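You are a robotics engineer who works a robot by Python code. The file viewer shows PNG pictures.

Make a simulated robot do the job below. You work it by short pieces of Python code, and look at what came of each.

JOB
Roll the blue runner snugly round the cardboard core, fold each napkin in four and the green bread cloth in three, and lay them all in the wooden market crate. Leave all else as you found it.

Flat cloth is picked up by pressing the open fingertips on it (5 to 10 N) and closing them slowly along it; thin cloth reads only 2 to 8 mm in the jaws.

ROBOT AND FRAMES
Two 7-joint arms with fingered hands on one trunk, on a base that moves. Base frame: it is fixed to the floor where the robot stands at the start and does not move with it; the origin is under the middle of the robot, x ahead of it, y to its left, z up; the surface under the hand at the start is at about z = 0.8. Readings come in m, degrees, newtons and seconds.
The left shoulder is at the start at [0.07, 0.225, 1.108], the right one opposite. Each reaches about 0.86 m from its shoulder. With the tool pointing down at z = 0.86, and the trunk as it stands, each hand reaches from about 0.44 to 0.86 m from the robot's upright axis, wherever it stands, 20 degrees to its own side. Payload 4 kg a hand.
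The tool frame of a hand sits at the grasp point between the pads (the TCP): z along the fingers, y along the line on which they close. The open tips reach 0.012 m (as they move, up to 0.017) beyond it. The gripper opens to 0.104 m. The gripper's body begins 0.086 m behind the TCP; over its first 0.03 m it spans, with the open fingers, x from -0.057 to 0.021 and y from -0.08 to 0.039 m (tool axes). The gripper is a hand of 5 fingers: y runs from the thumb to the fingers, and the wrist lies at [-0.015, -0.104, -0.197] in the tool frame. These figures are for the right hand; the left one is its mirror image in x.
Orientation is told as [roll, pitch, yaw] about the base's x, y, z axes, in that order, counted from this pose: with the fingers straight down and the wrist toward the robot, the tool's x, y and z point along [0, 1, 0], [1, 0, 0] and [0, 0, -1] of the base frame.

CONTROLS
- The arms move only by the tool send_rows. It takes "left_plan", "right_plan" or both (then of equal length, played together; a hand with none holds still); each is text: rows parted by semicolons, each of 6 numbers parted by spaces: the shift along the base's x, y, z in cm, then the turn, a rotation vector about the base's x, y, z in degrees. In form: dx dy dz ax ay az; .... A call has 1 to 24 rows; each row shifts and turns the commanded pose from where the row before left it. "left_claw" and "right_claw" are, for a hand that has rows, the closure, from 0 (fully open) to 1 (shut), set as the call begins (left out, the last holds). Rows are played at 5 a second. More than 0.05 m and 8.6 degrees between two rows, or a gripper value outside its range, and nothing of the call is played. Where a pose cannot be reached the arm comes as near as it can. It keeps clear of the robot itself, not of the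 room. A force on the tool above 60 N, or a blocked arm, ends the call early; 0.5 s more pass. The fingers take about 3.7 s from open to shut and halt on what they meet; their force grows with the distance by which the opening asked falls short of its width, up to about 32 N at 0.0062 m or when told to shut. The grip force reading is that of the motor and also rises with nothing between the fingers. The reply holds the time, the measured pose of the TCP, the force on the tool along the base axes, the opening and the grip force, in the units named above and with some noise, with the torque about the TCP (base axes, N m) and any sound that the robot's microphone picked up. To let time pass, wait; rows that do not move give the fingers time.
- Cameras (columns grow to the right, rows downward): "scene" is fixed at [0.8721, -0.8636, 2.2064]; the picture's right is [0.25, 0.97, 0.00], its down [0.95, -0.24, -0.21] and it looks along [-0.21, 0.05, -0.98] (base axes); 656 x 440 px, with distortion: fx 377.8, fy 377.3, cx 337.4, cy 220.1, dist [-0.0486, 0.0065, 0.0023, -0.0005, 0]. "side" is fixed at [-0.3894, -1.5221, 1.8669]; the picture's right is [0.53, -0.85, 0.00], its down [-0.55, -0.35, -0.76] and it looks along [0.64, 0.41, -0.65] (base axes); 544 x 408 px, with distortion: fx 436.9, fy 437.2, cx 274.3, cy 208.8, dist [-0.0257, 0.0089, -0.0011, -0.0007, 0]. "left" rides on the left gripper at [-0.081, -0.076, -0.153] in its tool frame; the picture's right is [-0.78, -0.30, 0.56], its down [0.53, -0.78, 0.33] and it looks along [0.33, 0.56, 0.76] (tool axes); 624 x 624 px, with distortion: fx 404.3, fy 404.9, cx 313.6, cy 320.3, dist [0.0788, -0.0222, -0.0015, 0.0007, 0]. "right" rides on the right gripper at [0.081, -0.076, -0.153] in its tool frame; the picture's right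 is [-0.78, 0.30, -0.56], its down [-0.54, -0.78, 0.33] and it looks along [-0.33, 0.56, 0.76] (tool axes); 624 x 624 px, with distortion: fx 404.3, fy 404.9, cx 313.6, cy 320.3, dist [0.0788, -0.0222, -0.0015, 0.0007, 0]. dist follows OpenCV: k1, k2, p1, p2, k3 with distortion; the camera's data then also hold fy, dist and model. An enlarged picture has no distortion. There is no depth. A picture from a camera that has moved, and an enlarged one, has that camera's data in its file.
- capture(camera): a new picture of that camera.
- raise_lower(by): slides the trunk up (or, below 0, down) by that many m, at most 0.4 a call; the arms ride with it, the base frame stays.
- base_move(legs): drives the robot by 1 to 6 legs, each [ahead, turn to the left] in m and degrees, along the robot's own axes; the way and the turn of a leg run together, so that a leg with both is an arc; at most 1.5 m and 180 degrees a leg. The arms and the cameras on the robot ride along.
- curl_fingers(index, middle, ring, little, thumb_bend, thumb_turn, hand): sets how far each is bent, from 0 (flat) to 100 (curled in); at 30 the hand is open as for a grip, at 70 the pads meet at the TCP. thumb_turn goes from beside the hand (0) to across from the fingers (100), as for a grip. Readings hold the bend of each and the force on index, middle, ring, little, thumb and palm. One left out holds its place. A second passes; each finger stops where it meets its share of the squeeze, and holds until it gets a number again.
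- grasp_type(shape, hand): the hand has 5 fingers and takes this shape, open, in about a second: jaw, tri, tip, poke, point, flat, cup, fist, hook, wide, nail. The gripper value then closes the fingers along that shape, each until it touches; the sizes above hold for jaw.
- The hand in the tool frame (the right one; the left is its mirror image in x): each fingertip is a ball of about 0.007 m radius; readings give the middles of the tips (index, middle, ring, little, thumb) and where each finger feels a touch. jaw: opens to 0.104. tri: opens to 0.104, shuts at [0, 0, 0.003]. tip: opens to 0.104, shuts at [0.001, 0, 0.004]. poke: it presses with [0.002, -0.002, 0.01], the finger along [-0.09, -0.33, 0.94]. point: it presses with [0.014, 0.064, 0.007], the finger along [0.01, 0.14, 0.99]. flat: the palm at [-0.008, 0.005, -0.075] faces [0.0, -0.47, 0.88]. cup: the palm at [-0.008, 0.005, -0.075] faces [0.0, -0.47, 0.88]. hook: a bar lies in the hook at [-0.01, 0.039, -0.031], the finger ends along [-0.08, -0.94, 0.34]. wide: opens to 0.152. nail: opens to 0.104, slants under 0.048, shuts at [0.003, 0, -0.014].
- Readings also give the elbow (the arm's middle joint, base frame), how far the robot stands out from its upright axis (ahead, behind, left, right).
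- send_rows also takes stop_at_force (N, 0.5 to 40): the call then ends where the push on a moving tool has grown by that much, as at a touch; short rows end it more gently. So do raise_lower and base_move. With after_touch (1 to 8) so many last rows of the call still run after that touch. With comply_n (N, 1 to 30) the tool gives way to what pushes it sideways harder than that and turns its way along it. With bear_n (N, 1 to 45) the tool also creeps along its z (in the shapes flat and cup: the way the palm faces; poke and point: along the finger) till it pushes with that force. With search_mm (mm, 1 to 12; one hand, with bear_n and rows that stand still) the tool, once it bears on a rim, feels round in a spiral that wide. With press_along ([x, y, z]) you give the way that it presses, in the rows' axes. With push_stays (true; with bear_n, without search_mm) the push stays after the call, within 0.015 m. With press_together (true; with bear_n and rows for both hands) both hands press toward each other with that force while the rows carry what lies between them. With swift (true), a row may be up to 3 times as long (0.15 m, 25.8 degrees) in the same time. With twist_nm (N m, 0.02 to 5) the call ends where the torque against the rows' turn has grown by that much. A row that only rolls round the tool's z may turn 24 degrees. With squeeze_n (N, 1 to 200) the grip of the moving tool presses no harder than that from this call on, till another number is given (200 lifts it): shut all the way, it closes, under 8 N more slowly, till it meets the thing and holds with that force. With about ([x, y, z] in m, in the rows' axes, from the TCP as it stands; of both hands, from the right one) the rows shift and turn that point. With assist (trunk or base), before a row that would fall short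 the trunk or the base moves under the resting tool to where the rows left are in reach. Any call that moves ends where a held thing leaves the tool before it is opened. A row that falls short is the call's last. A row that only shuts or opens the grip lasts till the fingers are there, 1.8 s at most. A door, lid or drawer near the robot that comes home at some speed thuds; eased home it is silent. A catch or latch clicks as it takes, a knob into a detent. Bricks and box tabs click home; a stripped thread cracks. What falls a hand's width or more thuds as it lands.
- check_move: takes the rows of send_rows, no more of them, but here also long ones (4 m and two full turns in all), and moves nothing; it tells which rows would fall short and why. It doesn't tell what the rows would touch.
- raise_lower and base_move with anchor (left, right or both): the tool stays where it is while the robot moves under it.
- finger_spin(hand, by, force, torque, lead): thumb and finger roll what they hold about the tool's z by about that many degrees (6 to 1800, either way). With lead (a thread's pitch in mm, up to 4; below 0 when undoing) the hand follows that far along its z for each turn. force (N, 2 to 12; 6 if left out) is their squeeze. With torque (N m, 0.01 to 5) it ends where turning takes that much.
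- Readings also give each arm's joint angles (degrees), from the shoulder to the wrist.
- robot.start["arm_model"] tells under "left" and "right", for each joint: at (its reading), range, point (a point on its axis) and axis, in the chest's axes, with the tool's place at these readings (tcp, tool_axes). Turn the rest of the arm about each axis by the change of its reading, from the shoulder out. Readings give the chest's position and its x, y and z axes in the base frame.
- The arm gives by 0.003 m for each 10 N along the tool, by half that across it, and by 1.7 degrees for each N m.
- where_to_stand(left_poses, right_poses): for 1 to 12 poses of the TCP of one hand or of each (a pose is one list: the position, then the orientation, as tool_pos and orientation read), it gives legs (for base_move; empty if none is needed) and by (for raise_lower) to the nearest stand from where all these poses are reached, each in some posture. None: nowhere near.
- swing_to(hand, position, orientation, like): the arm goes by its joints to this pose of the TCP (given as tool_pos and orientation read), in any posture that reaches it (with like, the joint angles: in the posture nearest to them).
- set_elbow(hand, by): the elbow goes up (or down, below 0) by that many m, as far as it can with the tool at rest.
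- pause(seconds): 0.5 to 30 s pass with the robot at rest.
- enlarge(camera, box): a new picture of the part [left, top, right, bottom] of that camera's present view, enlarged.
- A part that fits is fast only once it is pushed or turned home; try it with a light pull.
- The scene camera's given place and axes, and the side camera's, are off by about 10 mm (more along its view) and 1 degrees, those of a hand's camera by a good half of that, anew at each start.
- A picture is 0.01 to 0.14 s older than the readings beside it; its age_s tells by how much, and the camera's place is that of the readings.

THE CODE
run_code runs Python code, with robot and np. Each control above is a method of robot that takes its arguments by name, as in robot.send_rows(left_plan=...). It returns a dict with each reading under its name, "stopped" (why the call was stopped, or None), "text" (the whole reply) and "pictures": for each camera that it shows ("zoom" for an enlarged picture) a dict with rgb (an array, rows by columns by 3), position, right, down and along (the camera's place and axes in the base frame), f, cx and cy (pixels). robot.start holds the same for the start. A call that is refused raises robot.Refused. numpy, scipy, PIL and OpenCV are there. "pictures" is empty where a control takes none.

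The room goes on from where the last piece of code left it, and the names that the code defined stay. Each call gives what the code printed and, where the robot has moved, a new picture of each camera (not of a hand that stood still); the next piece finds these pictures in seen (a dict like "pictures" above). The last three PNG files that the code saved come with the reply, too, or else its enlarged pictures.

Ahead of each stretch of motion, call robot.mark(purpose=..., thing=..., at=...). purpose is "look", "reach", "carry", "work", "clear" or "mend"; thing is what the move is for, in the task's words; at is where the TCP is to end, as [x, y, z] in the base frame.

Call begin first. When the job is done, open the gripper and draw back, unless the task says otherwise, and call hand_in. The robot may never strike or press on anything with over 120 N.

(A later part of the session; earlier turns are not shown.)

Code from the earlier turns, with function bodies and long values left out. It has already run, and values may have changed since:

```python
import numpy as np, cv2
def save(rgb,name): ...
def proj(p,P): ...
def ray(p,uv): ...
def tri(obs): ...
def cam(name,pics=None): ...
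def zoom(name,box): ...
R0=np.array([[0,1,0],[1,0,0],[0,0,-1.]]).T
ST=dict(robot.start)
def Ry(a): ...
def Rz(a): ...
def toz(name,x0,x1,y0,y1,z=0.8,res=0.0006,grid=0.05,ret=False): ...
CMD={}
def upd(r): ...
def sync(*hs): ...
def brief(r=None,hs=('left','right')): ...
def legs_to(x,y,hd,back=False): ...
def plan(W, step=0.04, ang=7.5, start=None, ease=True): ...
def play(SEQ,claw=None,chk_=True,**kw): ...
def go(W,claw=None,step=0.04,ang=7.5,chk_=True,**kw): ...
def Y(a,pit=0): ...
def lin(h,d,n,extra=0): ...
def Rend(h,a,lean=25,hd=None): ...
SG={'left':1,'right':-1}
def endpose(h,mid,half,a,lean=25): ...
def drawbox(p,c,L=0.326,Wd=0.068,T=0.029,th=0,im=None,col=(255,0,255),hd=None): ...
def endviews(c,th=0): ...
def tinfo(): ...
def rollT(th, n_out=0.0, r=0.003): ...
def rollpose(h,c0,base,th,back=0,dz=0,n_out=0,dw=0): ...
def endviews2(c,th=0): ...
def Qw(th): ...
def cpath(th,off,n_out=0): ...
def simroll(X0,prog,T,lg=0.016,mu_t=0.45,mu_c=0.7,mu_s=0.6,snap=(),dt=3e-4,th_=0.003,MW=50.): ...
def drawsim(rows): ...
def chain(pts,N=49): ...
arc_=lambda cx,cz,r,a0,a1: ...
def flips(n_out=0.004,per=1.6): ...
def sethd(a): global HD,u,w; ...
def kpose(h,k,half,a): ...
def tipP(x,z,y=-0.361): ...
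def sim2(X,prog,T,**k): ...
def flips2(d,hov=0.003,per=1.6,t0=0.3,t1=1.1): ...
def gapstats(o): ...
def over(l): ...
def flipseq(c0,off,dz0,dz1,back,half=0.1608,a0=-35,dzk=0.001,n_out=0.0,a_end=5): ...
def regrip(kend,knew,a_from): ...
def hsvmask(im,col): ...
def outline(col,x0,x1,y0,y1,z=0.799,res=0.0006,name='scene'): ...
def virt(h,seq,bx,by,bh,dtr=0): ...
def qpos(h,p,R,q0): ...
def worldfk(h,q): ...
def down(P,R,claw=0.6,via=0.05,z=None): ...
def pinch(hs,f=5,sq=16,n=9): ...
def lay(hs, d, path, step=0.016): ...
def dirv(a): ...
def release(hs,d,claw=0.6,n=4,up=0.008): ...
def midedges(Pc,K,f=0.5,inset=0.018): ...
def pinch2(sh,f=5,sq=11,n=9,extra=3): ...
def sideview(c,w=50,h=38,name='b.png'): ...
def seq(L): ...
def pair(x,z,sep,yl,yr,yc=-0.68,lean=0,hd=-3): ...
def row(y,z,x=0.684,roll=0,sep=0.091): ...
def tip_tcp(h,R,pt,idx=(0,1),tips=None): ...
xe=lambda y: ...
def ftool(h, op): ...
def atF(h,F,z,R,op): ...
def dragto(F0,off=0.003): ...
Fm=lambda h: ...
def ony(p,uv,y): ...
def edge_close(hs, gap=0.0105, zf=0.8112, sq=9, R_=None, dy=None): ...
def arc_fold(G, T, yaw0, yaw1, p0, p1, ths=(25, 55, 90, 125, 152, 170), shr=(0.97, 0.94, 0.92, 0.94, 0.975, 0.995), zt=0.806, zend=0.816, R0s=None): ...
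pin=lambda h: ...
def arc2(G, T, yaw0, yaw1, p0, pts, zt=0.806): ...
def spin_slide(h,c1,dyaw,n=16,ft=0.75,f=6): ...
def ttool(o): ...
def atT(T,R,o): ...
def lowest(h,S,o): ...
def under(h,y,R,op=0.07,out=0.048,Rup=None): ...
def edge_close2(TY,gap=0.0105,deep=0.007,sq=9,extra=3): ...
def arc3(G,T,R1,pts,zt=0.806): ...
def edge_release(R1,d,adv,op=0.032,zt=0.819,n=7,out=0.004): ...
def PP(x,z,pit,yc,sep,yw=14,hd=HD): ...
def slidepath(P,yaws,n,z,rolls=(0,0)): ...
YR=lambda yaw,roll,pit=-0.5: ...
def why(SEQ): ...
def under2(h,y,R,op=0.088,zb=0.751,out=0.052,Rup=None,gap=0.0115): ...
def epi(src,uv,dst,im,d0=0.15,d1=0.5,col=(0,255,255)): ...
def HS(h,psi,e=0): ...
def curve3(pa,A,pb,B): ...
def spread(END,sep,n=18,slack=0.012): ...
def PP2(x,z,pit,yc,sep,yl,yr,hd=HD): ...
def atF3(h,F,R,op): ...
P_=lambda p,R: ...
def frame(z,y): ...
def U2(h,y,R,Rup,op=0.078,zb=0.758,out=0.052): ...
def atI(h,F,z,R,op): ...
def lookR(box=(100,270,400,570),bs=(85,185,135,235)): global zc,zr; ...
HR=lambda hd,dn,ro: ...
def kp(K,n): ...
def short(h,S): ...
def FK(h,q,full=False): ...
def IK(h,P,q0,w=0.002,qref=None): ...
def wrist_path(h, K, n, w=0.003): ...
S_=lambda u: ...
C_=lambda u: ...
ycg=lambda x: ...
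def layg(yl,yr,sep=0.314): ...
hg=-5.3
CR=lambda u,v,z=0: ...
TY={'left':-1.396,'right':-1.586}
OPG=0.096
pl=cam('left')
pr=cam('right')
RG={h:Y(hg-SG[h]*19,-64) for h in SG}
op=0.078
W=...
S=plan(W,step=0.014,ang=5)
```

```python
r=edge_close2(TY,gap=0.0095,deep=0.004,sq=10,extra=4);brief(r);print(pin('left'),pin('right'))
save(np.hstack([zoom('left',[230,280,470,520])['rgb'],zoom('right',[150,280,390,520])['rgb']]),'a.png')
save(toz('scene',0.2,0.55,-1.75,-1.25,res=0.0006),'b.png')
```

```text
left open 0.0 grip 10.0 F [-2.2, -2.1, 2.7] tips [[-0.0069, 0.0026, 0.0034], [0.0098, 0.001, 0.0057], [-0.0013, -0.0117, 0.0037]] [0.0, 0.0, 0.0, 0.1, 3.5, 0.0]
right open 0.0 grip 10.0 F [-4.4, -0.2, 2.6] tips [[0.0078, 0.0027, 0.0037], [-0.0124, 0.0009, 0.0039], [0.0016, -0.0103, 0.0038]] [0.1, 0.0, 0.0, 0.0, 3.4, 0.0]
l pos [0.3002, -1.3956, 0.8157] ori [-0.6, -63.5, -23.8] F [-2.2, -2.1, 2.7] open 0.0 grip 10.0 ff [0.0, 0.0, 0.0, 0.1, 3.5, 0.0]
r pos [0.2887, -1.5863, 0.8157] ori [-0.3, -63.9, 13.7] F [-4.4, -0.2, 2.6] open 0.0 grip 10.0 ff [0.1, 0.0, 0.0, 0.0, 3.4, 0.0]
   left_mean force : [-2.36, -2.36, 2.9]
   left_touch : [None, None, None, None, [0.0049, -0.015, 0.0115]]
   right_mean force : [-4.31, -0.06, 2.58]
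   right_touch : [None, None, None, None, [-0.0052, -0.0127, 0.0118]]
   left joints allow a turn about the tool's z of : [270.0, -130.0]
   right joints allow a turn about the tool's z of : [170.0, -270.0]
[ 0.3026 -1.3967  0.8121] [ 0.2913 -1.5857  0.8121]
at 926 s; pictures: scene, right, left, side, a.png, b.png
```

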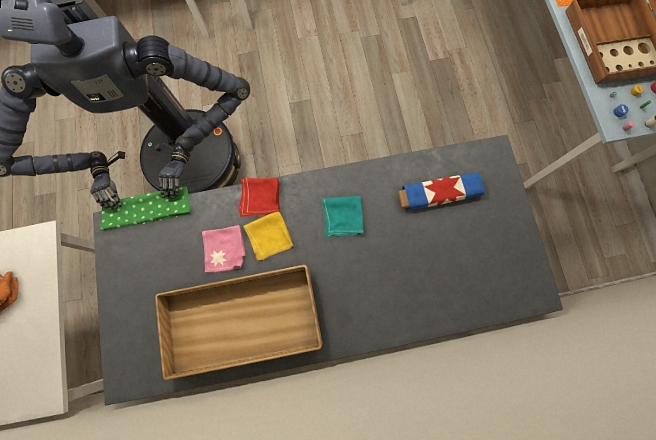

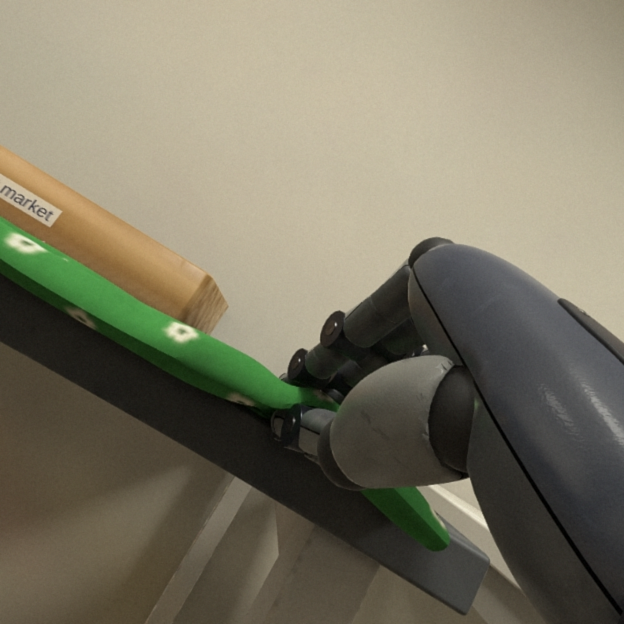

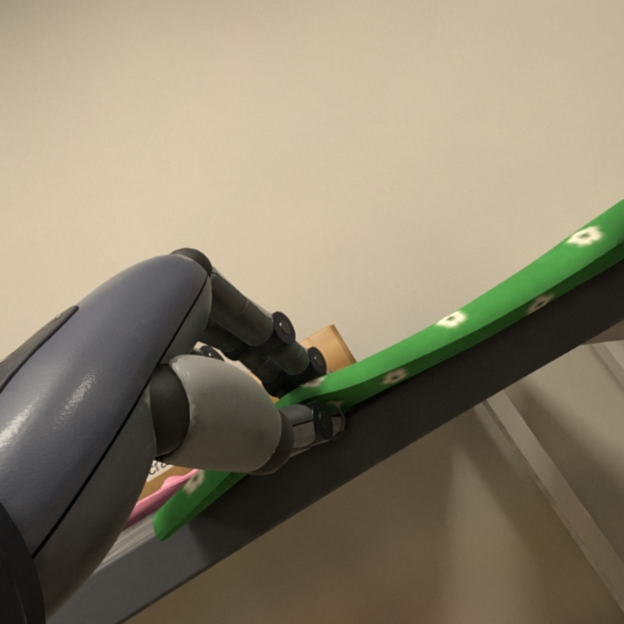

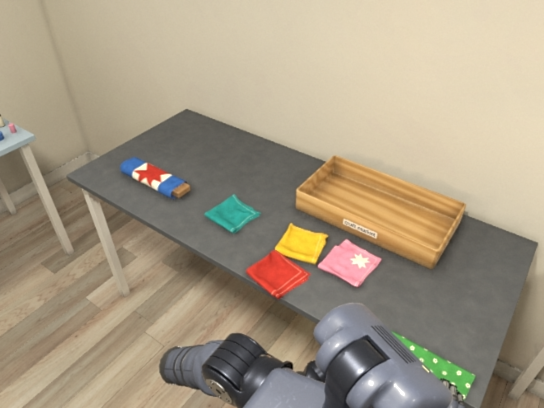

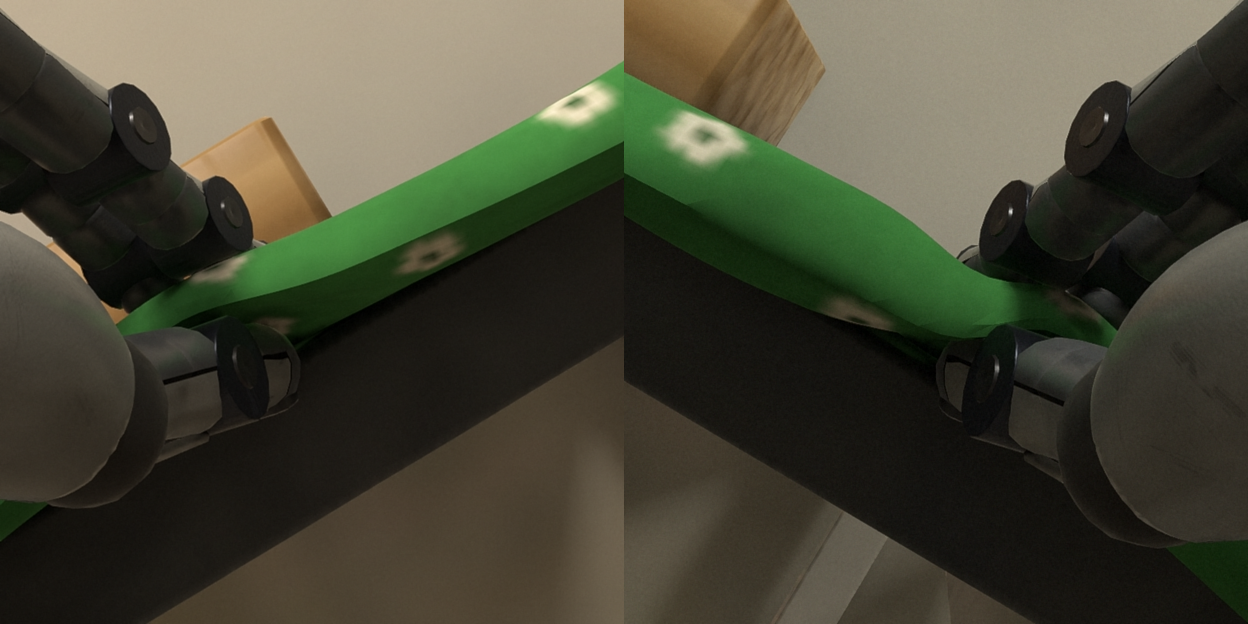

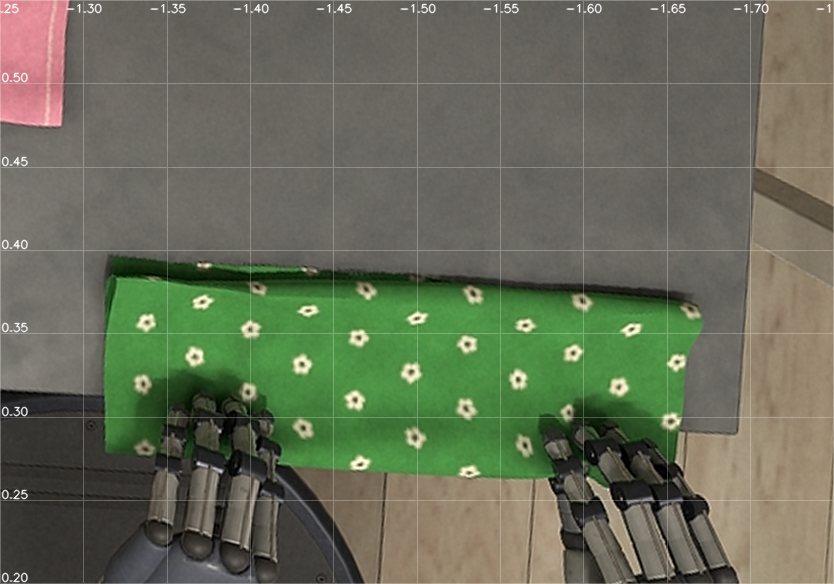

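```python
g0={h:pin(h) for h in SG}
W={h:[P_(g0[h]+[-0.001,0,0.012],RG[h]),P_(g0[h]+[0.018,-0.001,0.05],RG[h]),P_(g0[h]+[0.07,-0.004,0.11],Y(hg-SG[h]*19,-60)),P_(g0[h]+[0.15,-0.009,0.20],Y(hg-SG[h]*18,-55))] for h in SG}
S=plan(W,step=0.022);print(len(S['left']),why(S))
if why(S)=='ok':
    robot.mark(purpose='carry',thing='green bread cloth',at=W['left'][-1][0].tolist())
    r=play(S);brief(r);print(ST['left_fingertips'][4],ST['right_fingertips'][4])
    p=cam('scene');uv=proj(p,[[0.45,-1.5,0.97]])[0];save(cv2.resize(zoom('scene',[uv[0]-70,uv[1]-40,uv[0]+70,uv[1]+40])['rgb'],None,fx=1.5,fy=1.5),'a.png')
```

```text
13 ok
l pos [0.4507, -1.4046, 1.0139] ori [-0.3, -54.7, -23.0] F [0.8, -1.9, 2.0] open 0.0 grip 4.3 ff [0.1, 0.0, 0.0, 0.0, 0.1, 0.0]
r pos [0.4382, -1.596, 1.0139] ori [-0.5, -55.1, 13.0] F [-0.4, -0.4, 2.6] open 0.0 grip 4.8 ff [0.1, 0.0, 0.1, 0.0, 0.1, 0.1]
   left joints allow a turn about the tool's z of : [310.0, -110.0]
   right joints allow a turn about the tool's z of : [100.0, -320.0]
[-0.0013, -0.0117, 0.0037] [0.0016, -0.0103, 0.0038]
at 929 s; pictures: scene, right, left, side, a.png
```

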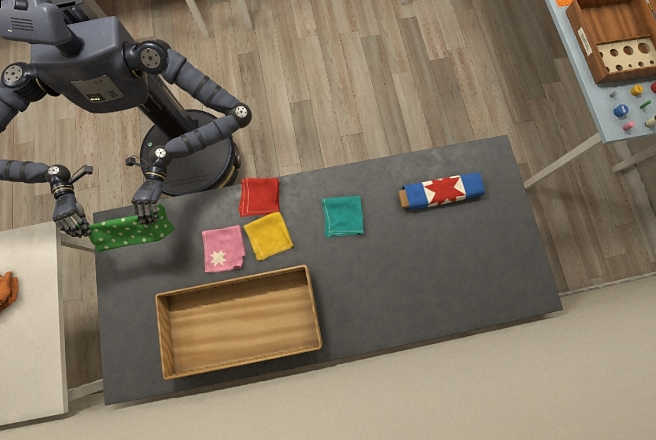

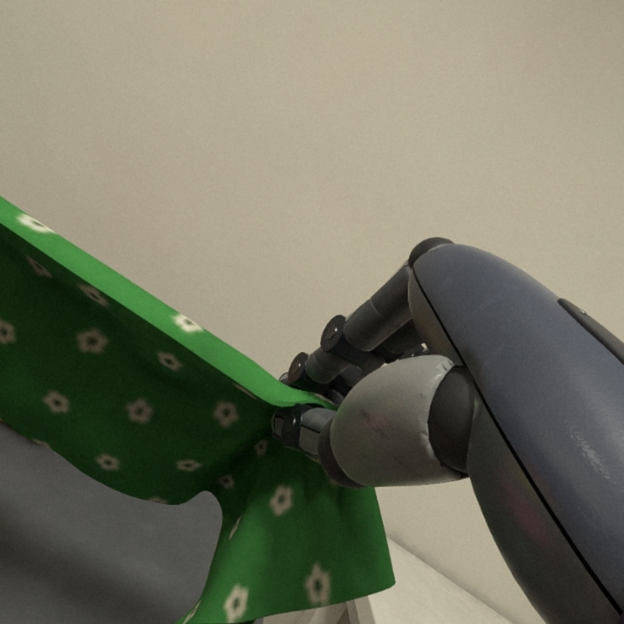

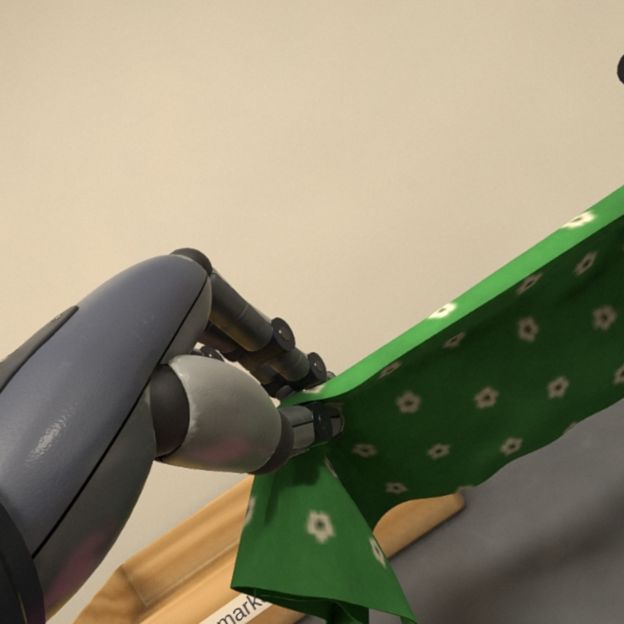

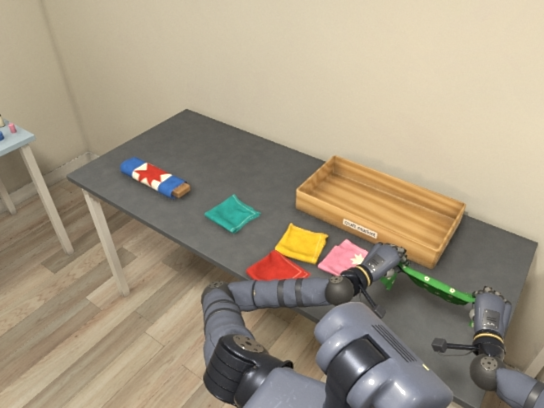

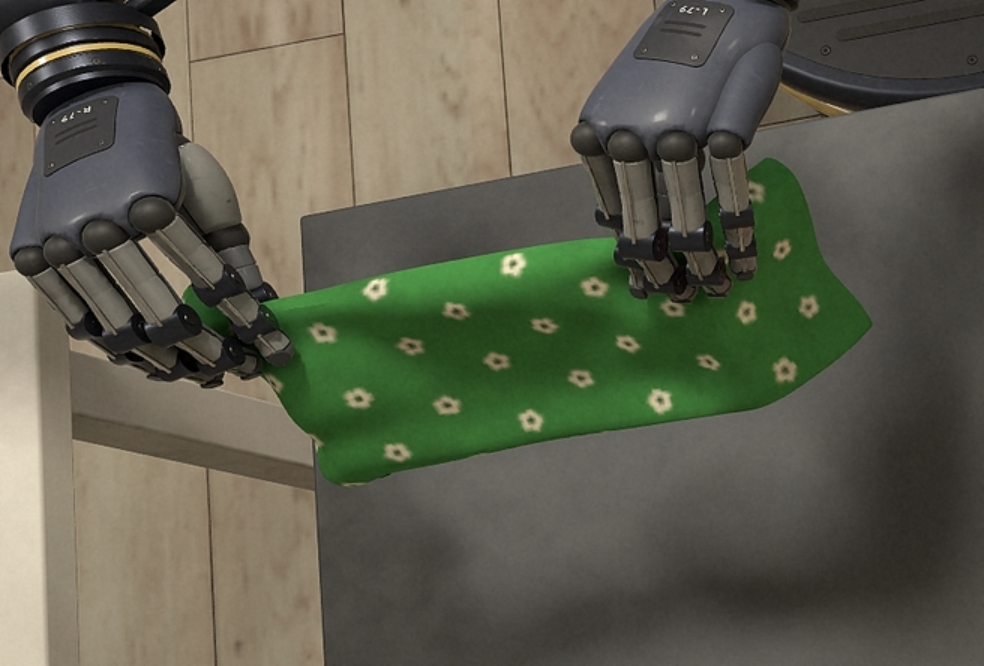

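```python
g1={h:pin(h) for h in SG}
W={h:[P_(g1[h]+[0.03,-0.002,0.0],Y(hg-SG[h]*13,-8))] for h in SG}
S=plan(W,ang=6);print(len(S['left']),why(S))
if why(S)=='ok':
    robot.mark(purpose='carry',thing='green bread cloth',at=W['left'][-1][0].tolist())
    r=play(S);brief(r)
    p=cam('scene');uv=proj(p,[[0.47,-1.5,0.97]])[0];save(cv2.resize(zoom('scene',[uv[0]-70,uv[1]-40,uv[0]+70,uv[1]+40])['rgb'],None,fx=1.5,fy=1.5),'a.png')
    sideview([0.47,-1.5,0.96],68,50,'b.png')
```

```text
9 ok
l pos [0.484, -1.4082, 1.012] ori [-0.1, -7.7, -18.0] F [0.4, -0.2, 0.3] open 0.0 grip 4.7 ff [0.0, 0.0, 0.0, 0.0, 0.2, 0.1]
r pos [0.471, -1.5979, 1.0122] ori [-0.1, -7.9, 7.8] F [1.0, 0.3, 0.2] open 0.0 grip 4.8 ff [0.0, 0.0, 0.1, 0.0, 0.0, 0.0]
   left joints allow a turn about the tool's z of : [120.0, -140.0]
   right joints allow a turn about the tool's z of : [130.0, -130.0]
at 933 s; pictures: scene, right, left, side, a.png, b.png
```

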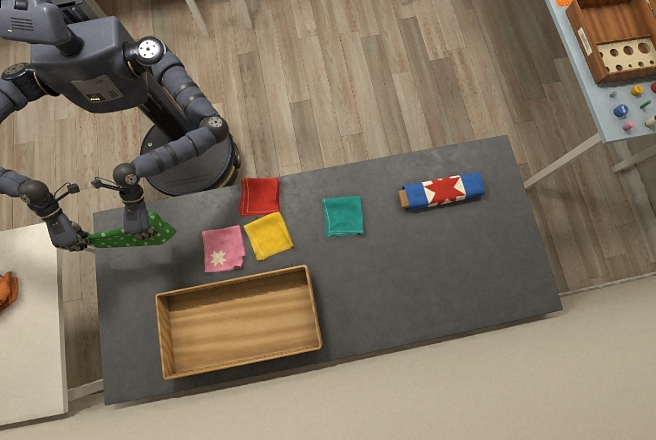

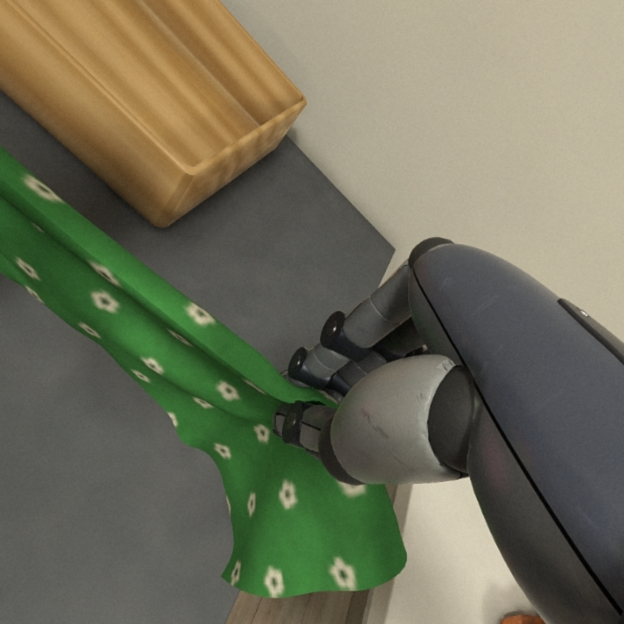

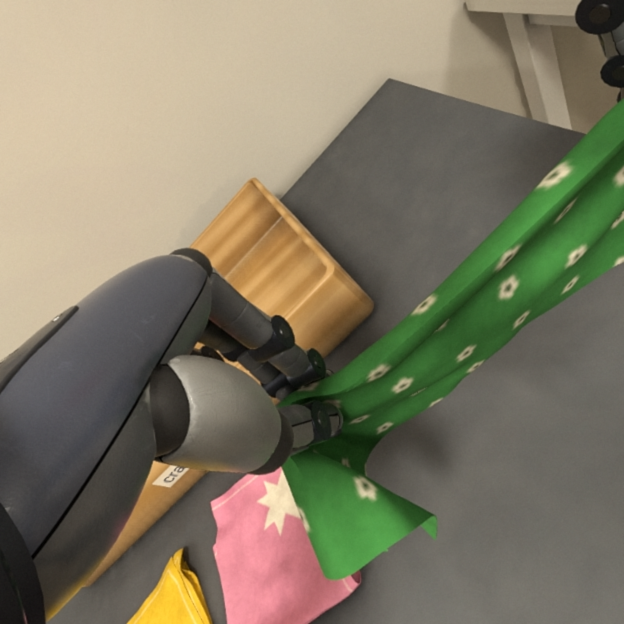

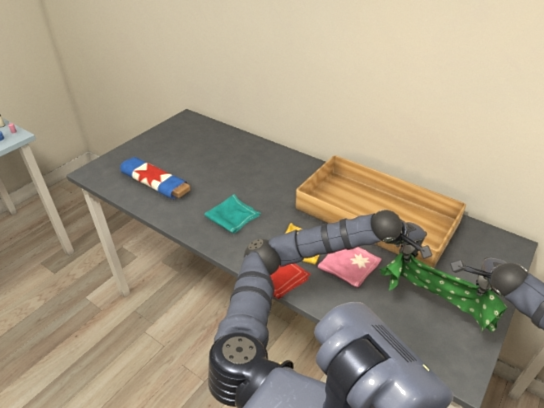

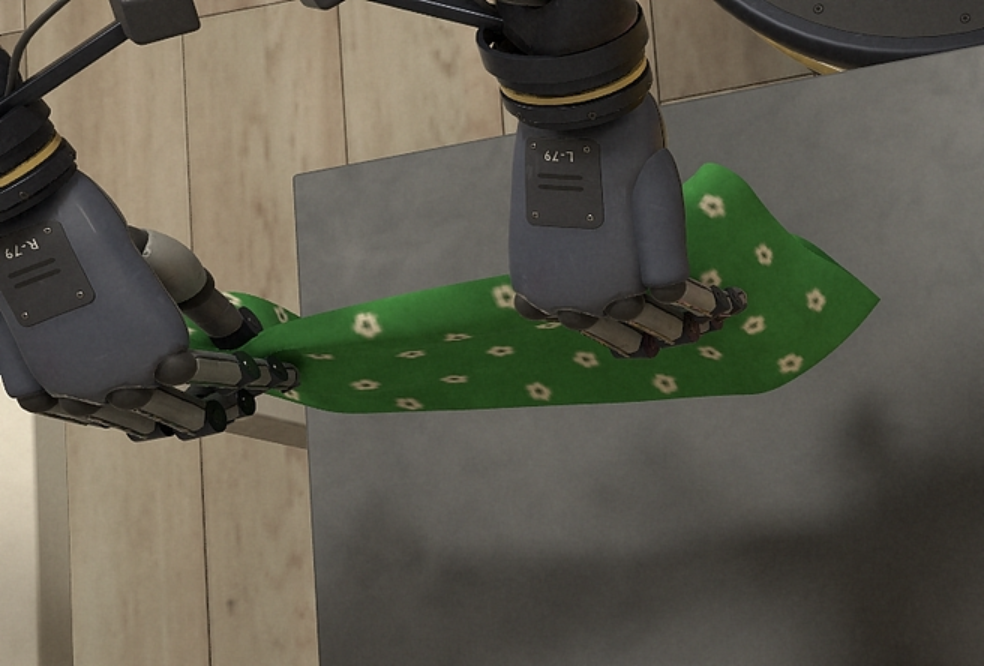

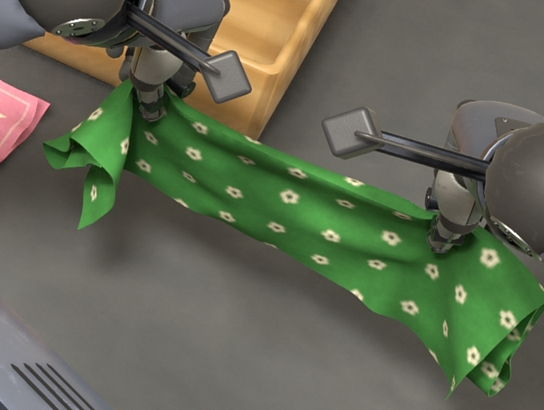

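```python
RW=lambda h,yw,pit,hd=hg:Rz(hd)@Ry(pit)@Rz(-SG[h]*yw)@R0
g1={h:pin(h) for h in SG}
W={h:[P_(g1[h]+[0.02,SG[h]*-0.002-0.001,0.0],RW(h,52,4))] for h in SG}
S=plan(W,ang=6);print(len(S['left']),why(S))
def lookG(c):
    p=cam('scene');uv=proj(p,[c])[0];save(cv2.resize(zoom('scene',[uv[0]-70,uv[1]-40,uv[0]+70,uv[1]+40])['rgb'],None,fx=1.5,fy=1.5),'a.png')
    p=cam('side');uv=proj(p,[c])[0];save(cv2.resize(zoom('side',[uv[0]-85,uv[1]-60,min(544,uv[0]+85),uv[1]+60])['rgb'],None,fx=1.6,fy=1.6),'b.png')
if why(S)=='ok':
    robot.mark(purpose='carry',thing='green bread cloth',at=W['left'][-1][0].tolist())
    r=play(S);brief(r);lookG([0.49,-1.5,0.97])
```

```text
8 ok
l pos [0.5043, -1.4137, 1.0093] ori [-3.3, 2.4, -57.4] F [0.4, -2.8, -1.0] open 0.0 grip 8.1 ff [0.1, 0.0, 0.1, 0.1, 0.0, 0.1]
r pos [0.49, -1.5964, 1.0094] ori [3.2, 2.6, 47.0] F [1.3, 1.9, -1.8] open 0.0 grip 6.6 ff [0.0, 0.0, 0.1, 0.0, 0.0, 0.0]
   left joints allow a turn about the tool's z of : [40.0, -140.0]
   right joints allow a turn about the tool's z of : [140.0, -50.0]
at 935 s; pictures: scene, right, left, side, a.png, b.png
```

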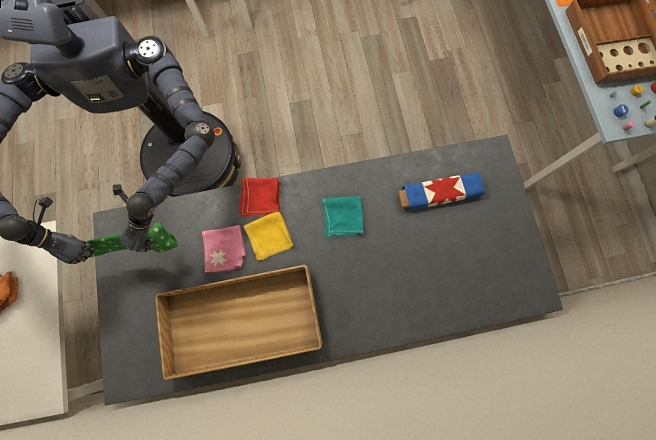

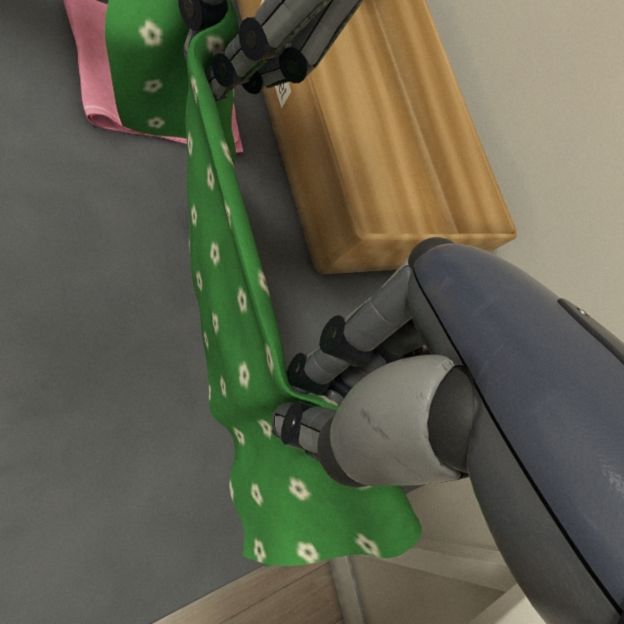

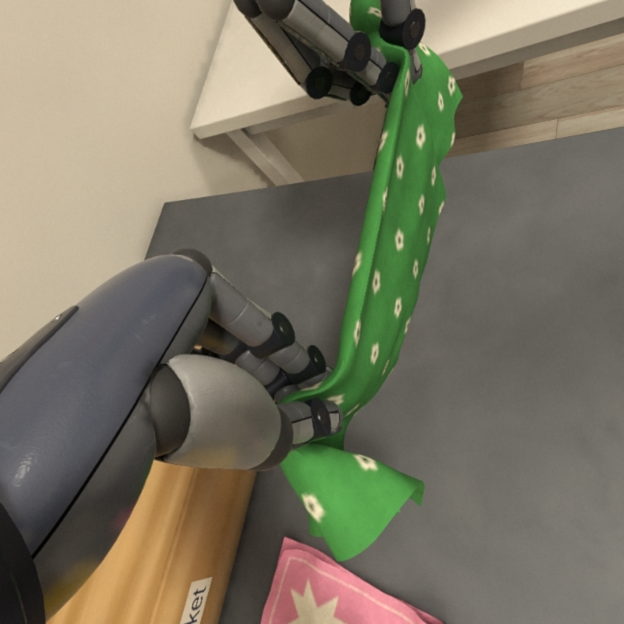

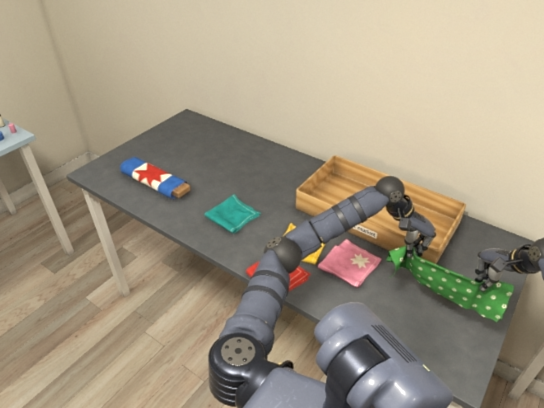

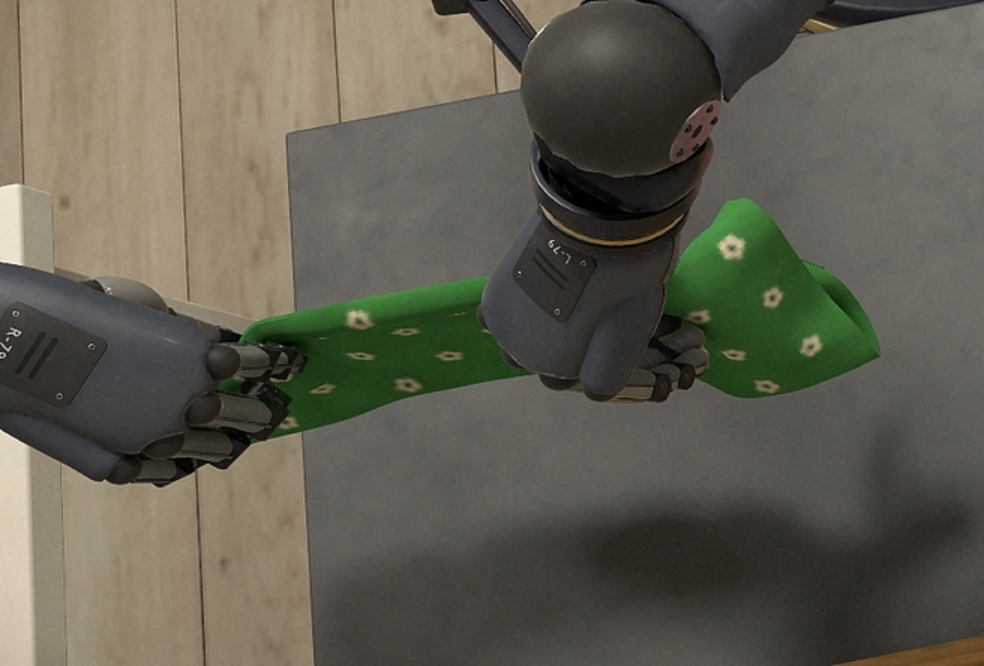

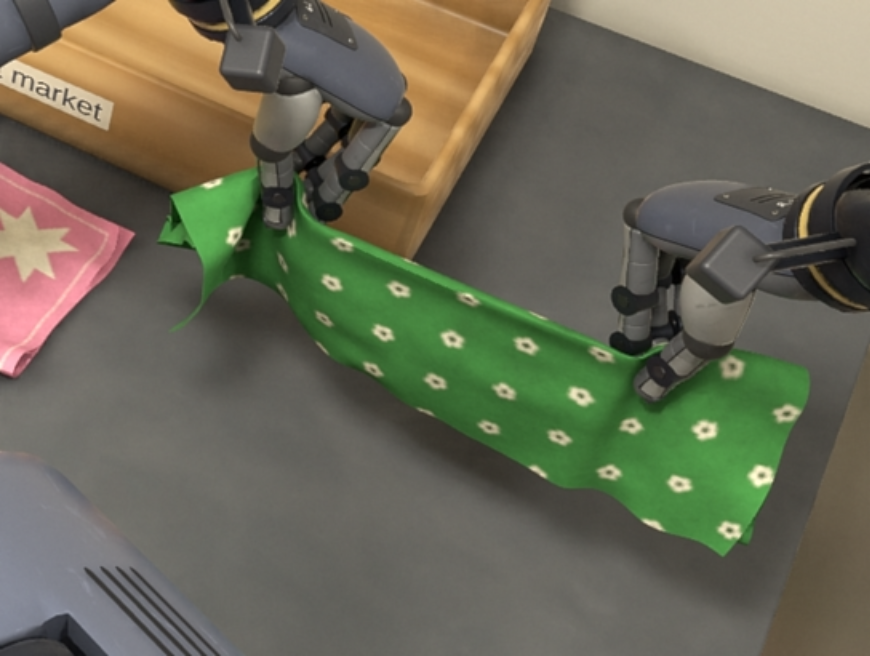

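```python
pl=cam('left');pr=cam('right');qs=zoom('side',[375,230,440,295]);qc=zoom('scene',[140,210,190,260])
save(cv2.resize(qs['rgb'],None,fx=1.5,fy=1.5),'a.png');save(cv2.resize(qc['rgb'],None,fx=1.5,fy=1.5),'b.png');zl=zoom('left',[250,380,460,590]);save(zl['rgb'],'c.png');print(pin('left'),pin('right'))
```

```text
[ 0.5029 -1.412   1.0054] [ 0.4884 -1.5978  1.0055]
at 938 s; pictures: a.png, b.png, c.png
```

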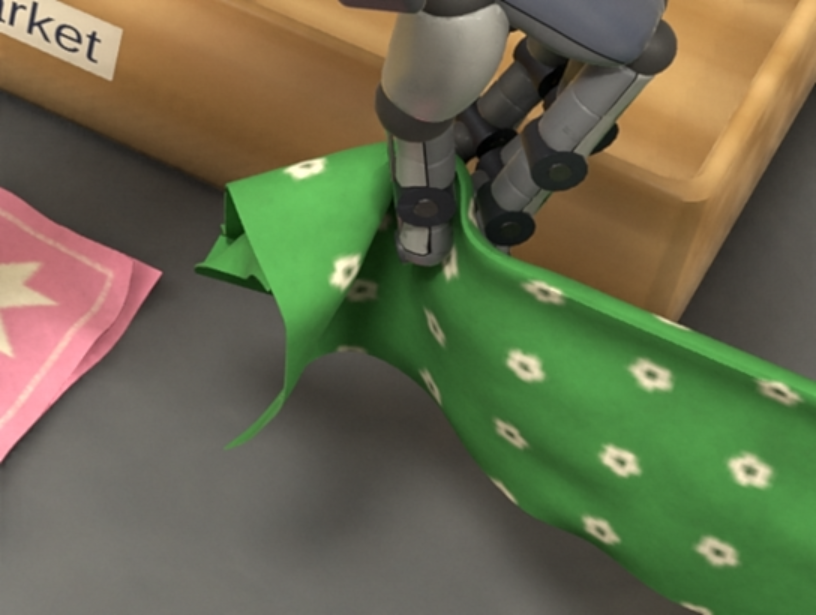

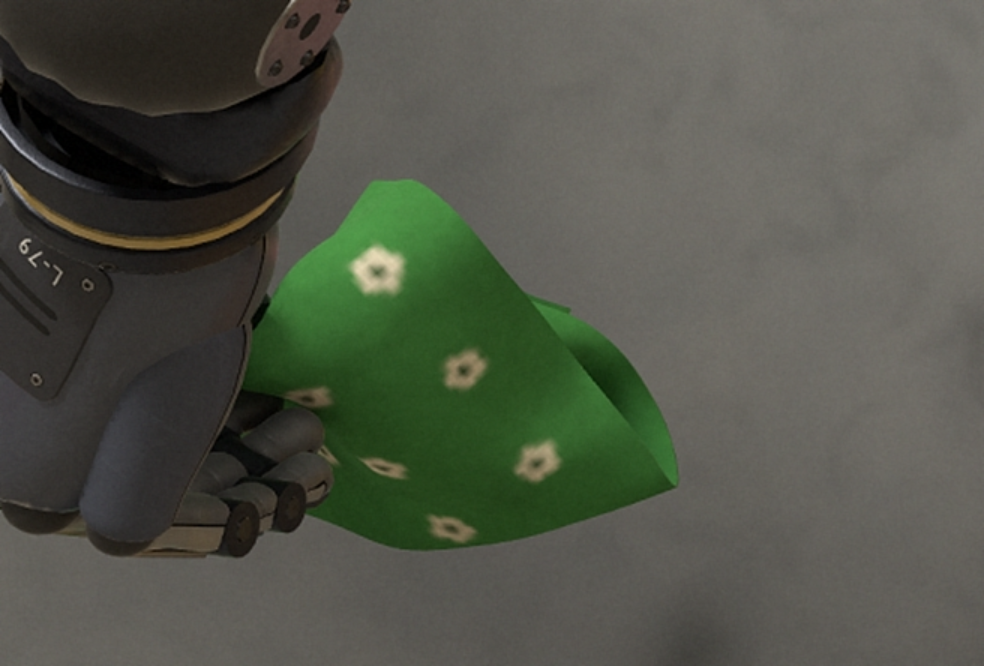

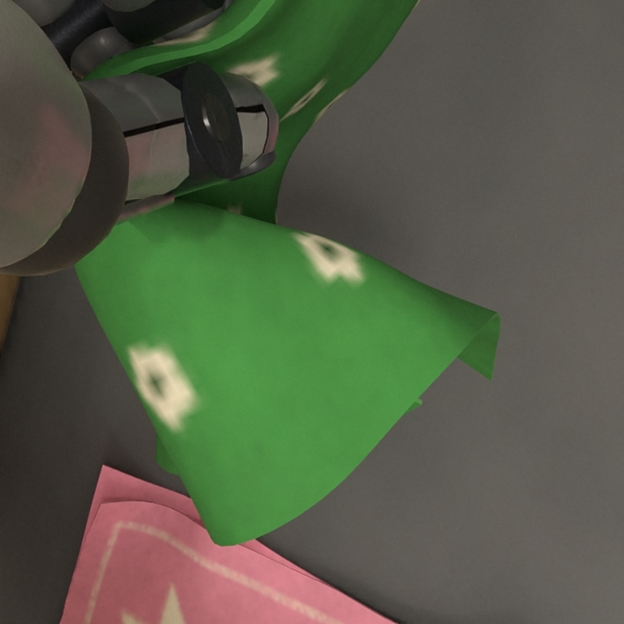

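```python
g1={h:pin(h) for h in SG}
W={h:[P_(g1[h]+[-0.06,0.004,-0.015],RW(h,58 if h=='left' else 52,36))] for h in SG}
S=plan(W,ang=7);print(len(S['left']),why(S))
if why(S)=='ok':
    robot.mark(purpose='carry',thing='green bread cloth',at=W['left'][-1][0].tolist())
    r=play(S);brief(r);lookG([0.45,-1.5,0.96])
```

```text
6 ok
l pos [0.446, -1.4111, 0.9914] ori [-31.6, 18.0, -68.2] F [1.6, -0.9, -0.3] open 0.0 grip 10.4 ff [0.1, 0.0, 0.1, 0.0, 0.0, 0.0]
r pos [0.4316, -1.5928, 0.9911] ori [30.0, 21.1, 52.7] F [1.4, 2.1, 0.6] open 0.0 grip 9.4 ff [0.1, 0.1, 0.0, 0.0, 0.0, 0.0]
   left joints allow a turn about the tool's z of : [10.0, -110.0]
   right joints allow a turn about the tool's z of : [110.0, -30.0]
at 940 s; pictures: scene, right, left, side, a.png, b.png
```

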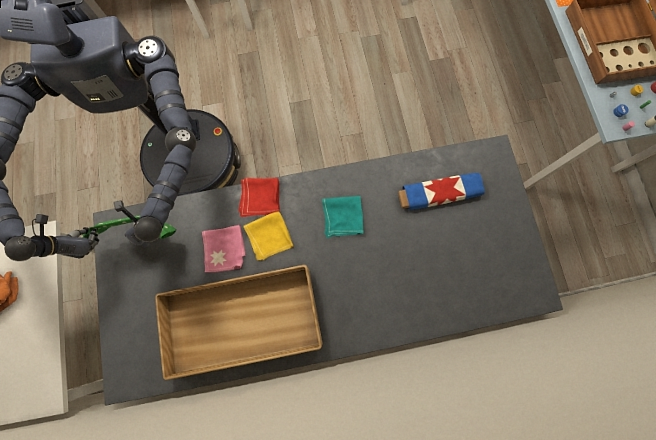

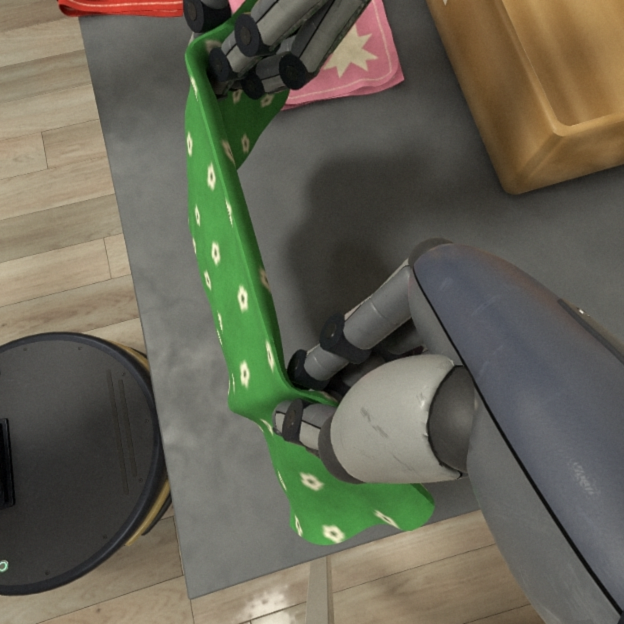

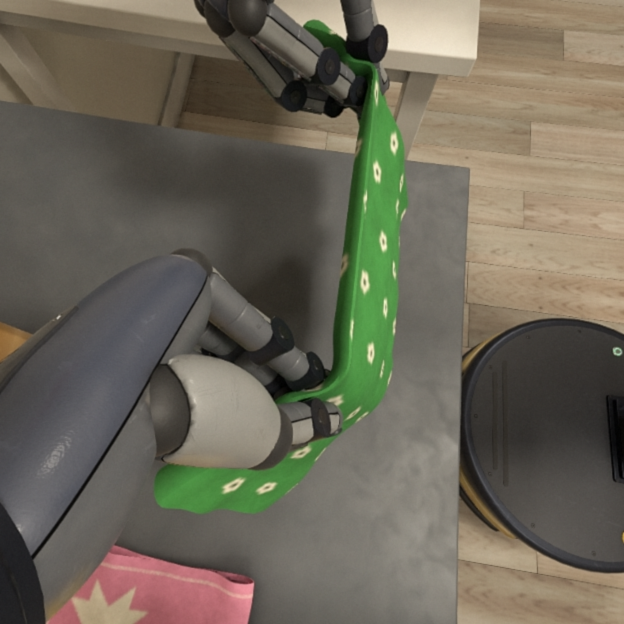

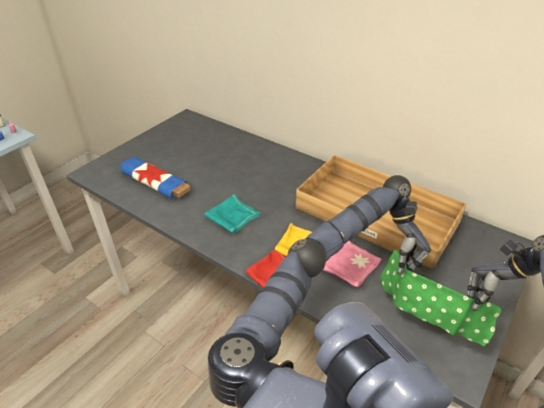

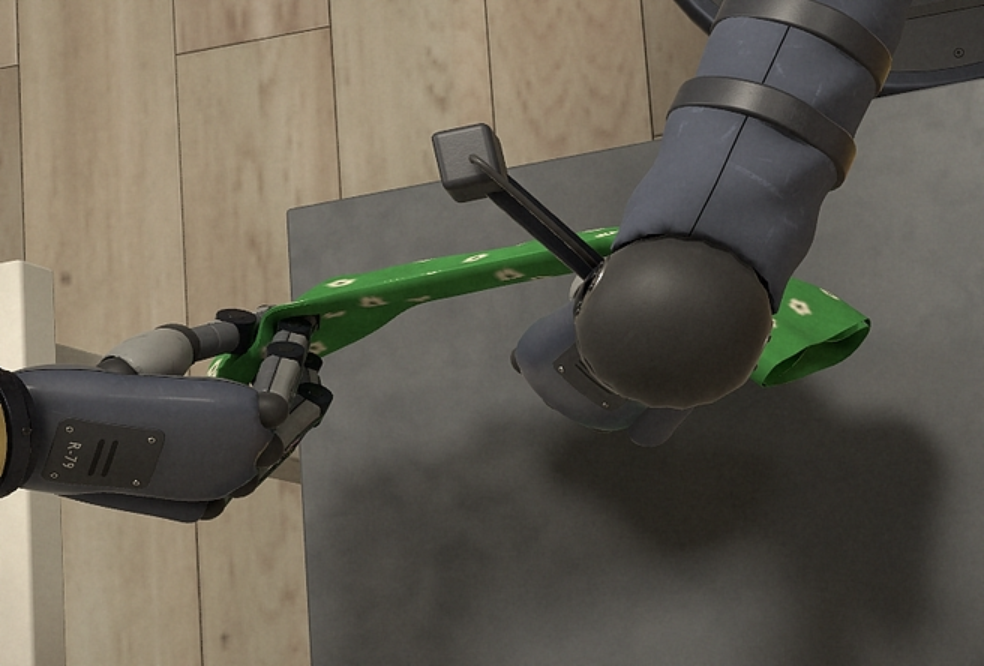

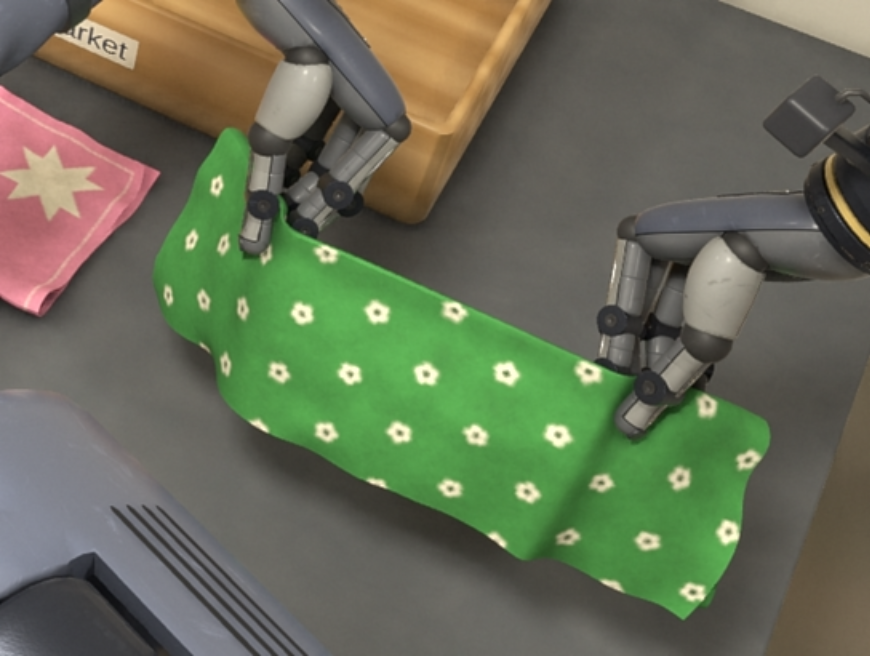

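```python
HC=-3.55;VG={'left':0.247,'right':0.432}
GL=[(0.235,0.985,52,-6),(0.250,0.925,52,-8),(0.238,0.900,50,-11),(0.212,0.868,46,-15),(0.183,0.842,41,-19),(0.158,0.827,36,-22)]
def glay(): return {h:[P_(CR(u,VG[h],z),RW(h,yw,pit,HC)) for u,z,yw,pit in GL] for h in SG}
W=glay()
for bx in (0.12,0.15,0.18):
    by=CR(0.2,0.34)[1]+0.062*(0.9-bx)
    print(bx,round(by,3),[virt(h,[P_(CR(0.05,VG[h],1.0),RW(h,52,0,HC))]+W[h],bx,by,HC) for h in SG])
print([(k,ST[k]) for k in ST if 'stand' in k or 'out' in k])
```

```text
0.12 -1.238 ['row 2, 3, 4 (row 2: the arm is stretched; short by 0.039 m and 1.0 degrees; anot', 'row 2, 3, 4 (row 2: the arm is stretched; short by 0.038 m and 1.0 degrees; anot']
0.15 -1.24 ['row 2, 3 (row 2: the arm is stretched; short by 0.005 m and 0.0 degrees; another', 'row 2, 3 (row 2: the arm is stretched; short by 0.004 m and 0.0 degrees; another']
0.18 -1.242 ['ok', 'ok']
[('stands out', [0.74, 0.27, 0.36, 0.38]), ("left joints allow a turn about the tool's z of", [10.0, -110.0]), ("right joints allow a turn about the tool's z of", [110.0, -30.0])]
at 940 s; pictures: scene, side
```

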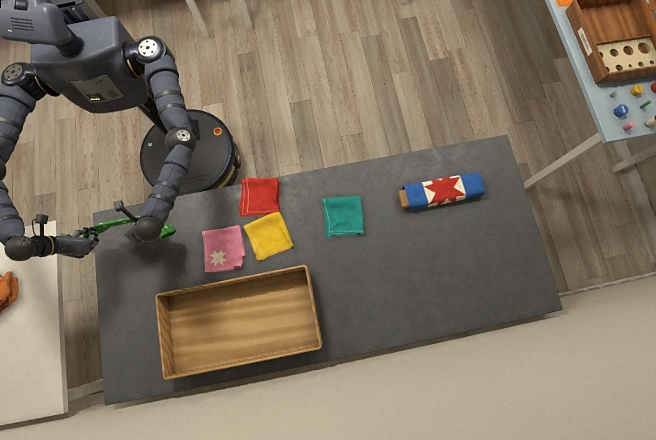

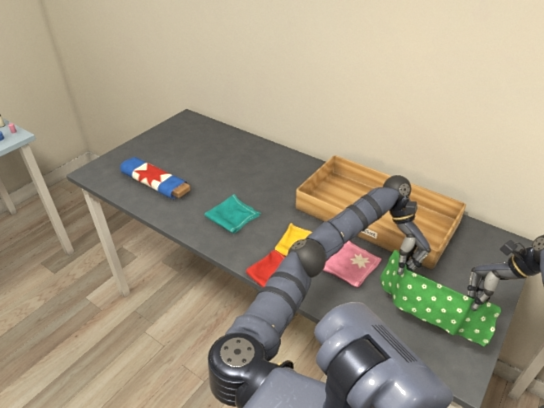

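```python
g1={h:pin(h) for h in SG}
W={h:[P_(g1[h]+[0.03,-0.002,0.03],RW(h,53,2))] for h in SG}
robot.mark(purpose='carry',thing='green bread cloth',at=CR(0.1,0.247,1.02).tolist())
r=go(W,ang=6)
r=upd(robot.base_move(legs=legs_to(0.175,-1.242,HC)));sync();brief(r);print(ST['robot x, y, heading'],pin('left'),pin('right'))
lookG((pin('left')+pin('right'))/2-[0,0,0.05])
```

```text
l pos [0.8123, -1.1766, 1.0205] ori [-1.8, 1.5, -57.2] F [0.8, -3.3, -0.8] open 0.0 grip 9.9 ff [0.0, 0.0, 0.0, 0.0, 0.0, 0.0]
r pos [0.7988, -1.3578, 1.0204] ori [1.5, 1.3, 48.4] F [0.7, 1.7, -0.1] open 0.0 grip 9.9 ff [0.1, 0.1, 0.0, 0.0, 0.0, 0.0]
[0.18, -1.2347, -2.7] [ 0.8111 -1.1749  1.0166] [ 0.7973 -1.3593  1.0164]
at 948 s; pictures: scene, right, left, side, a.png, b.png
```

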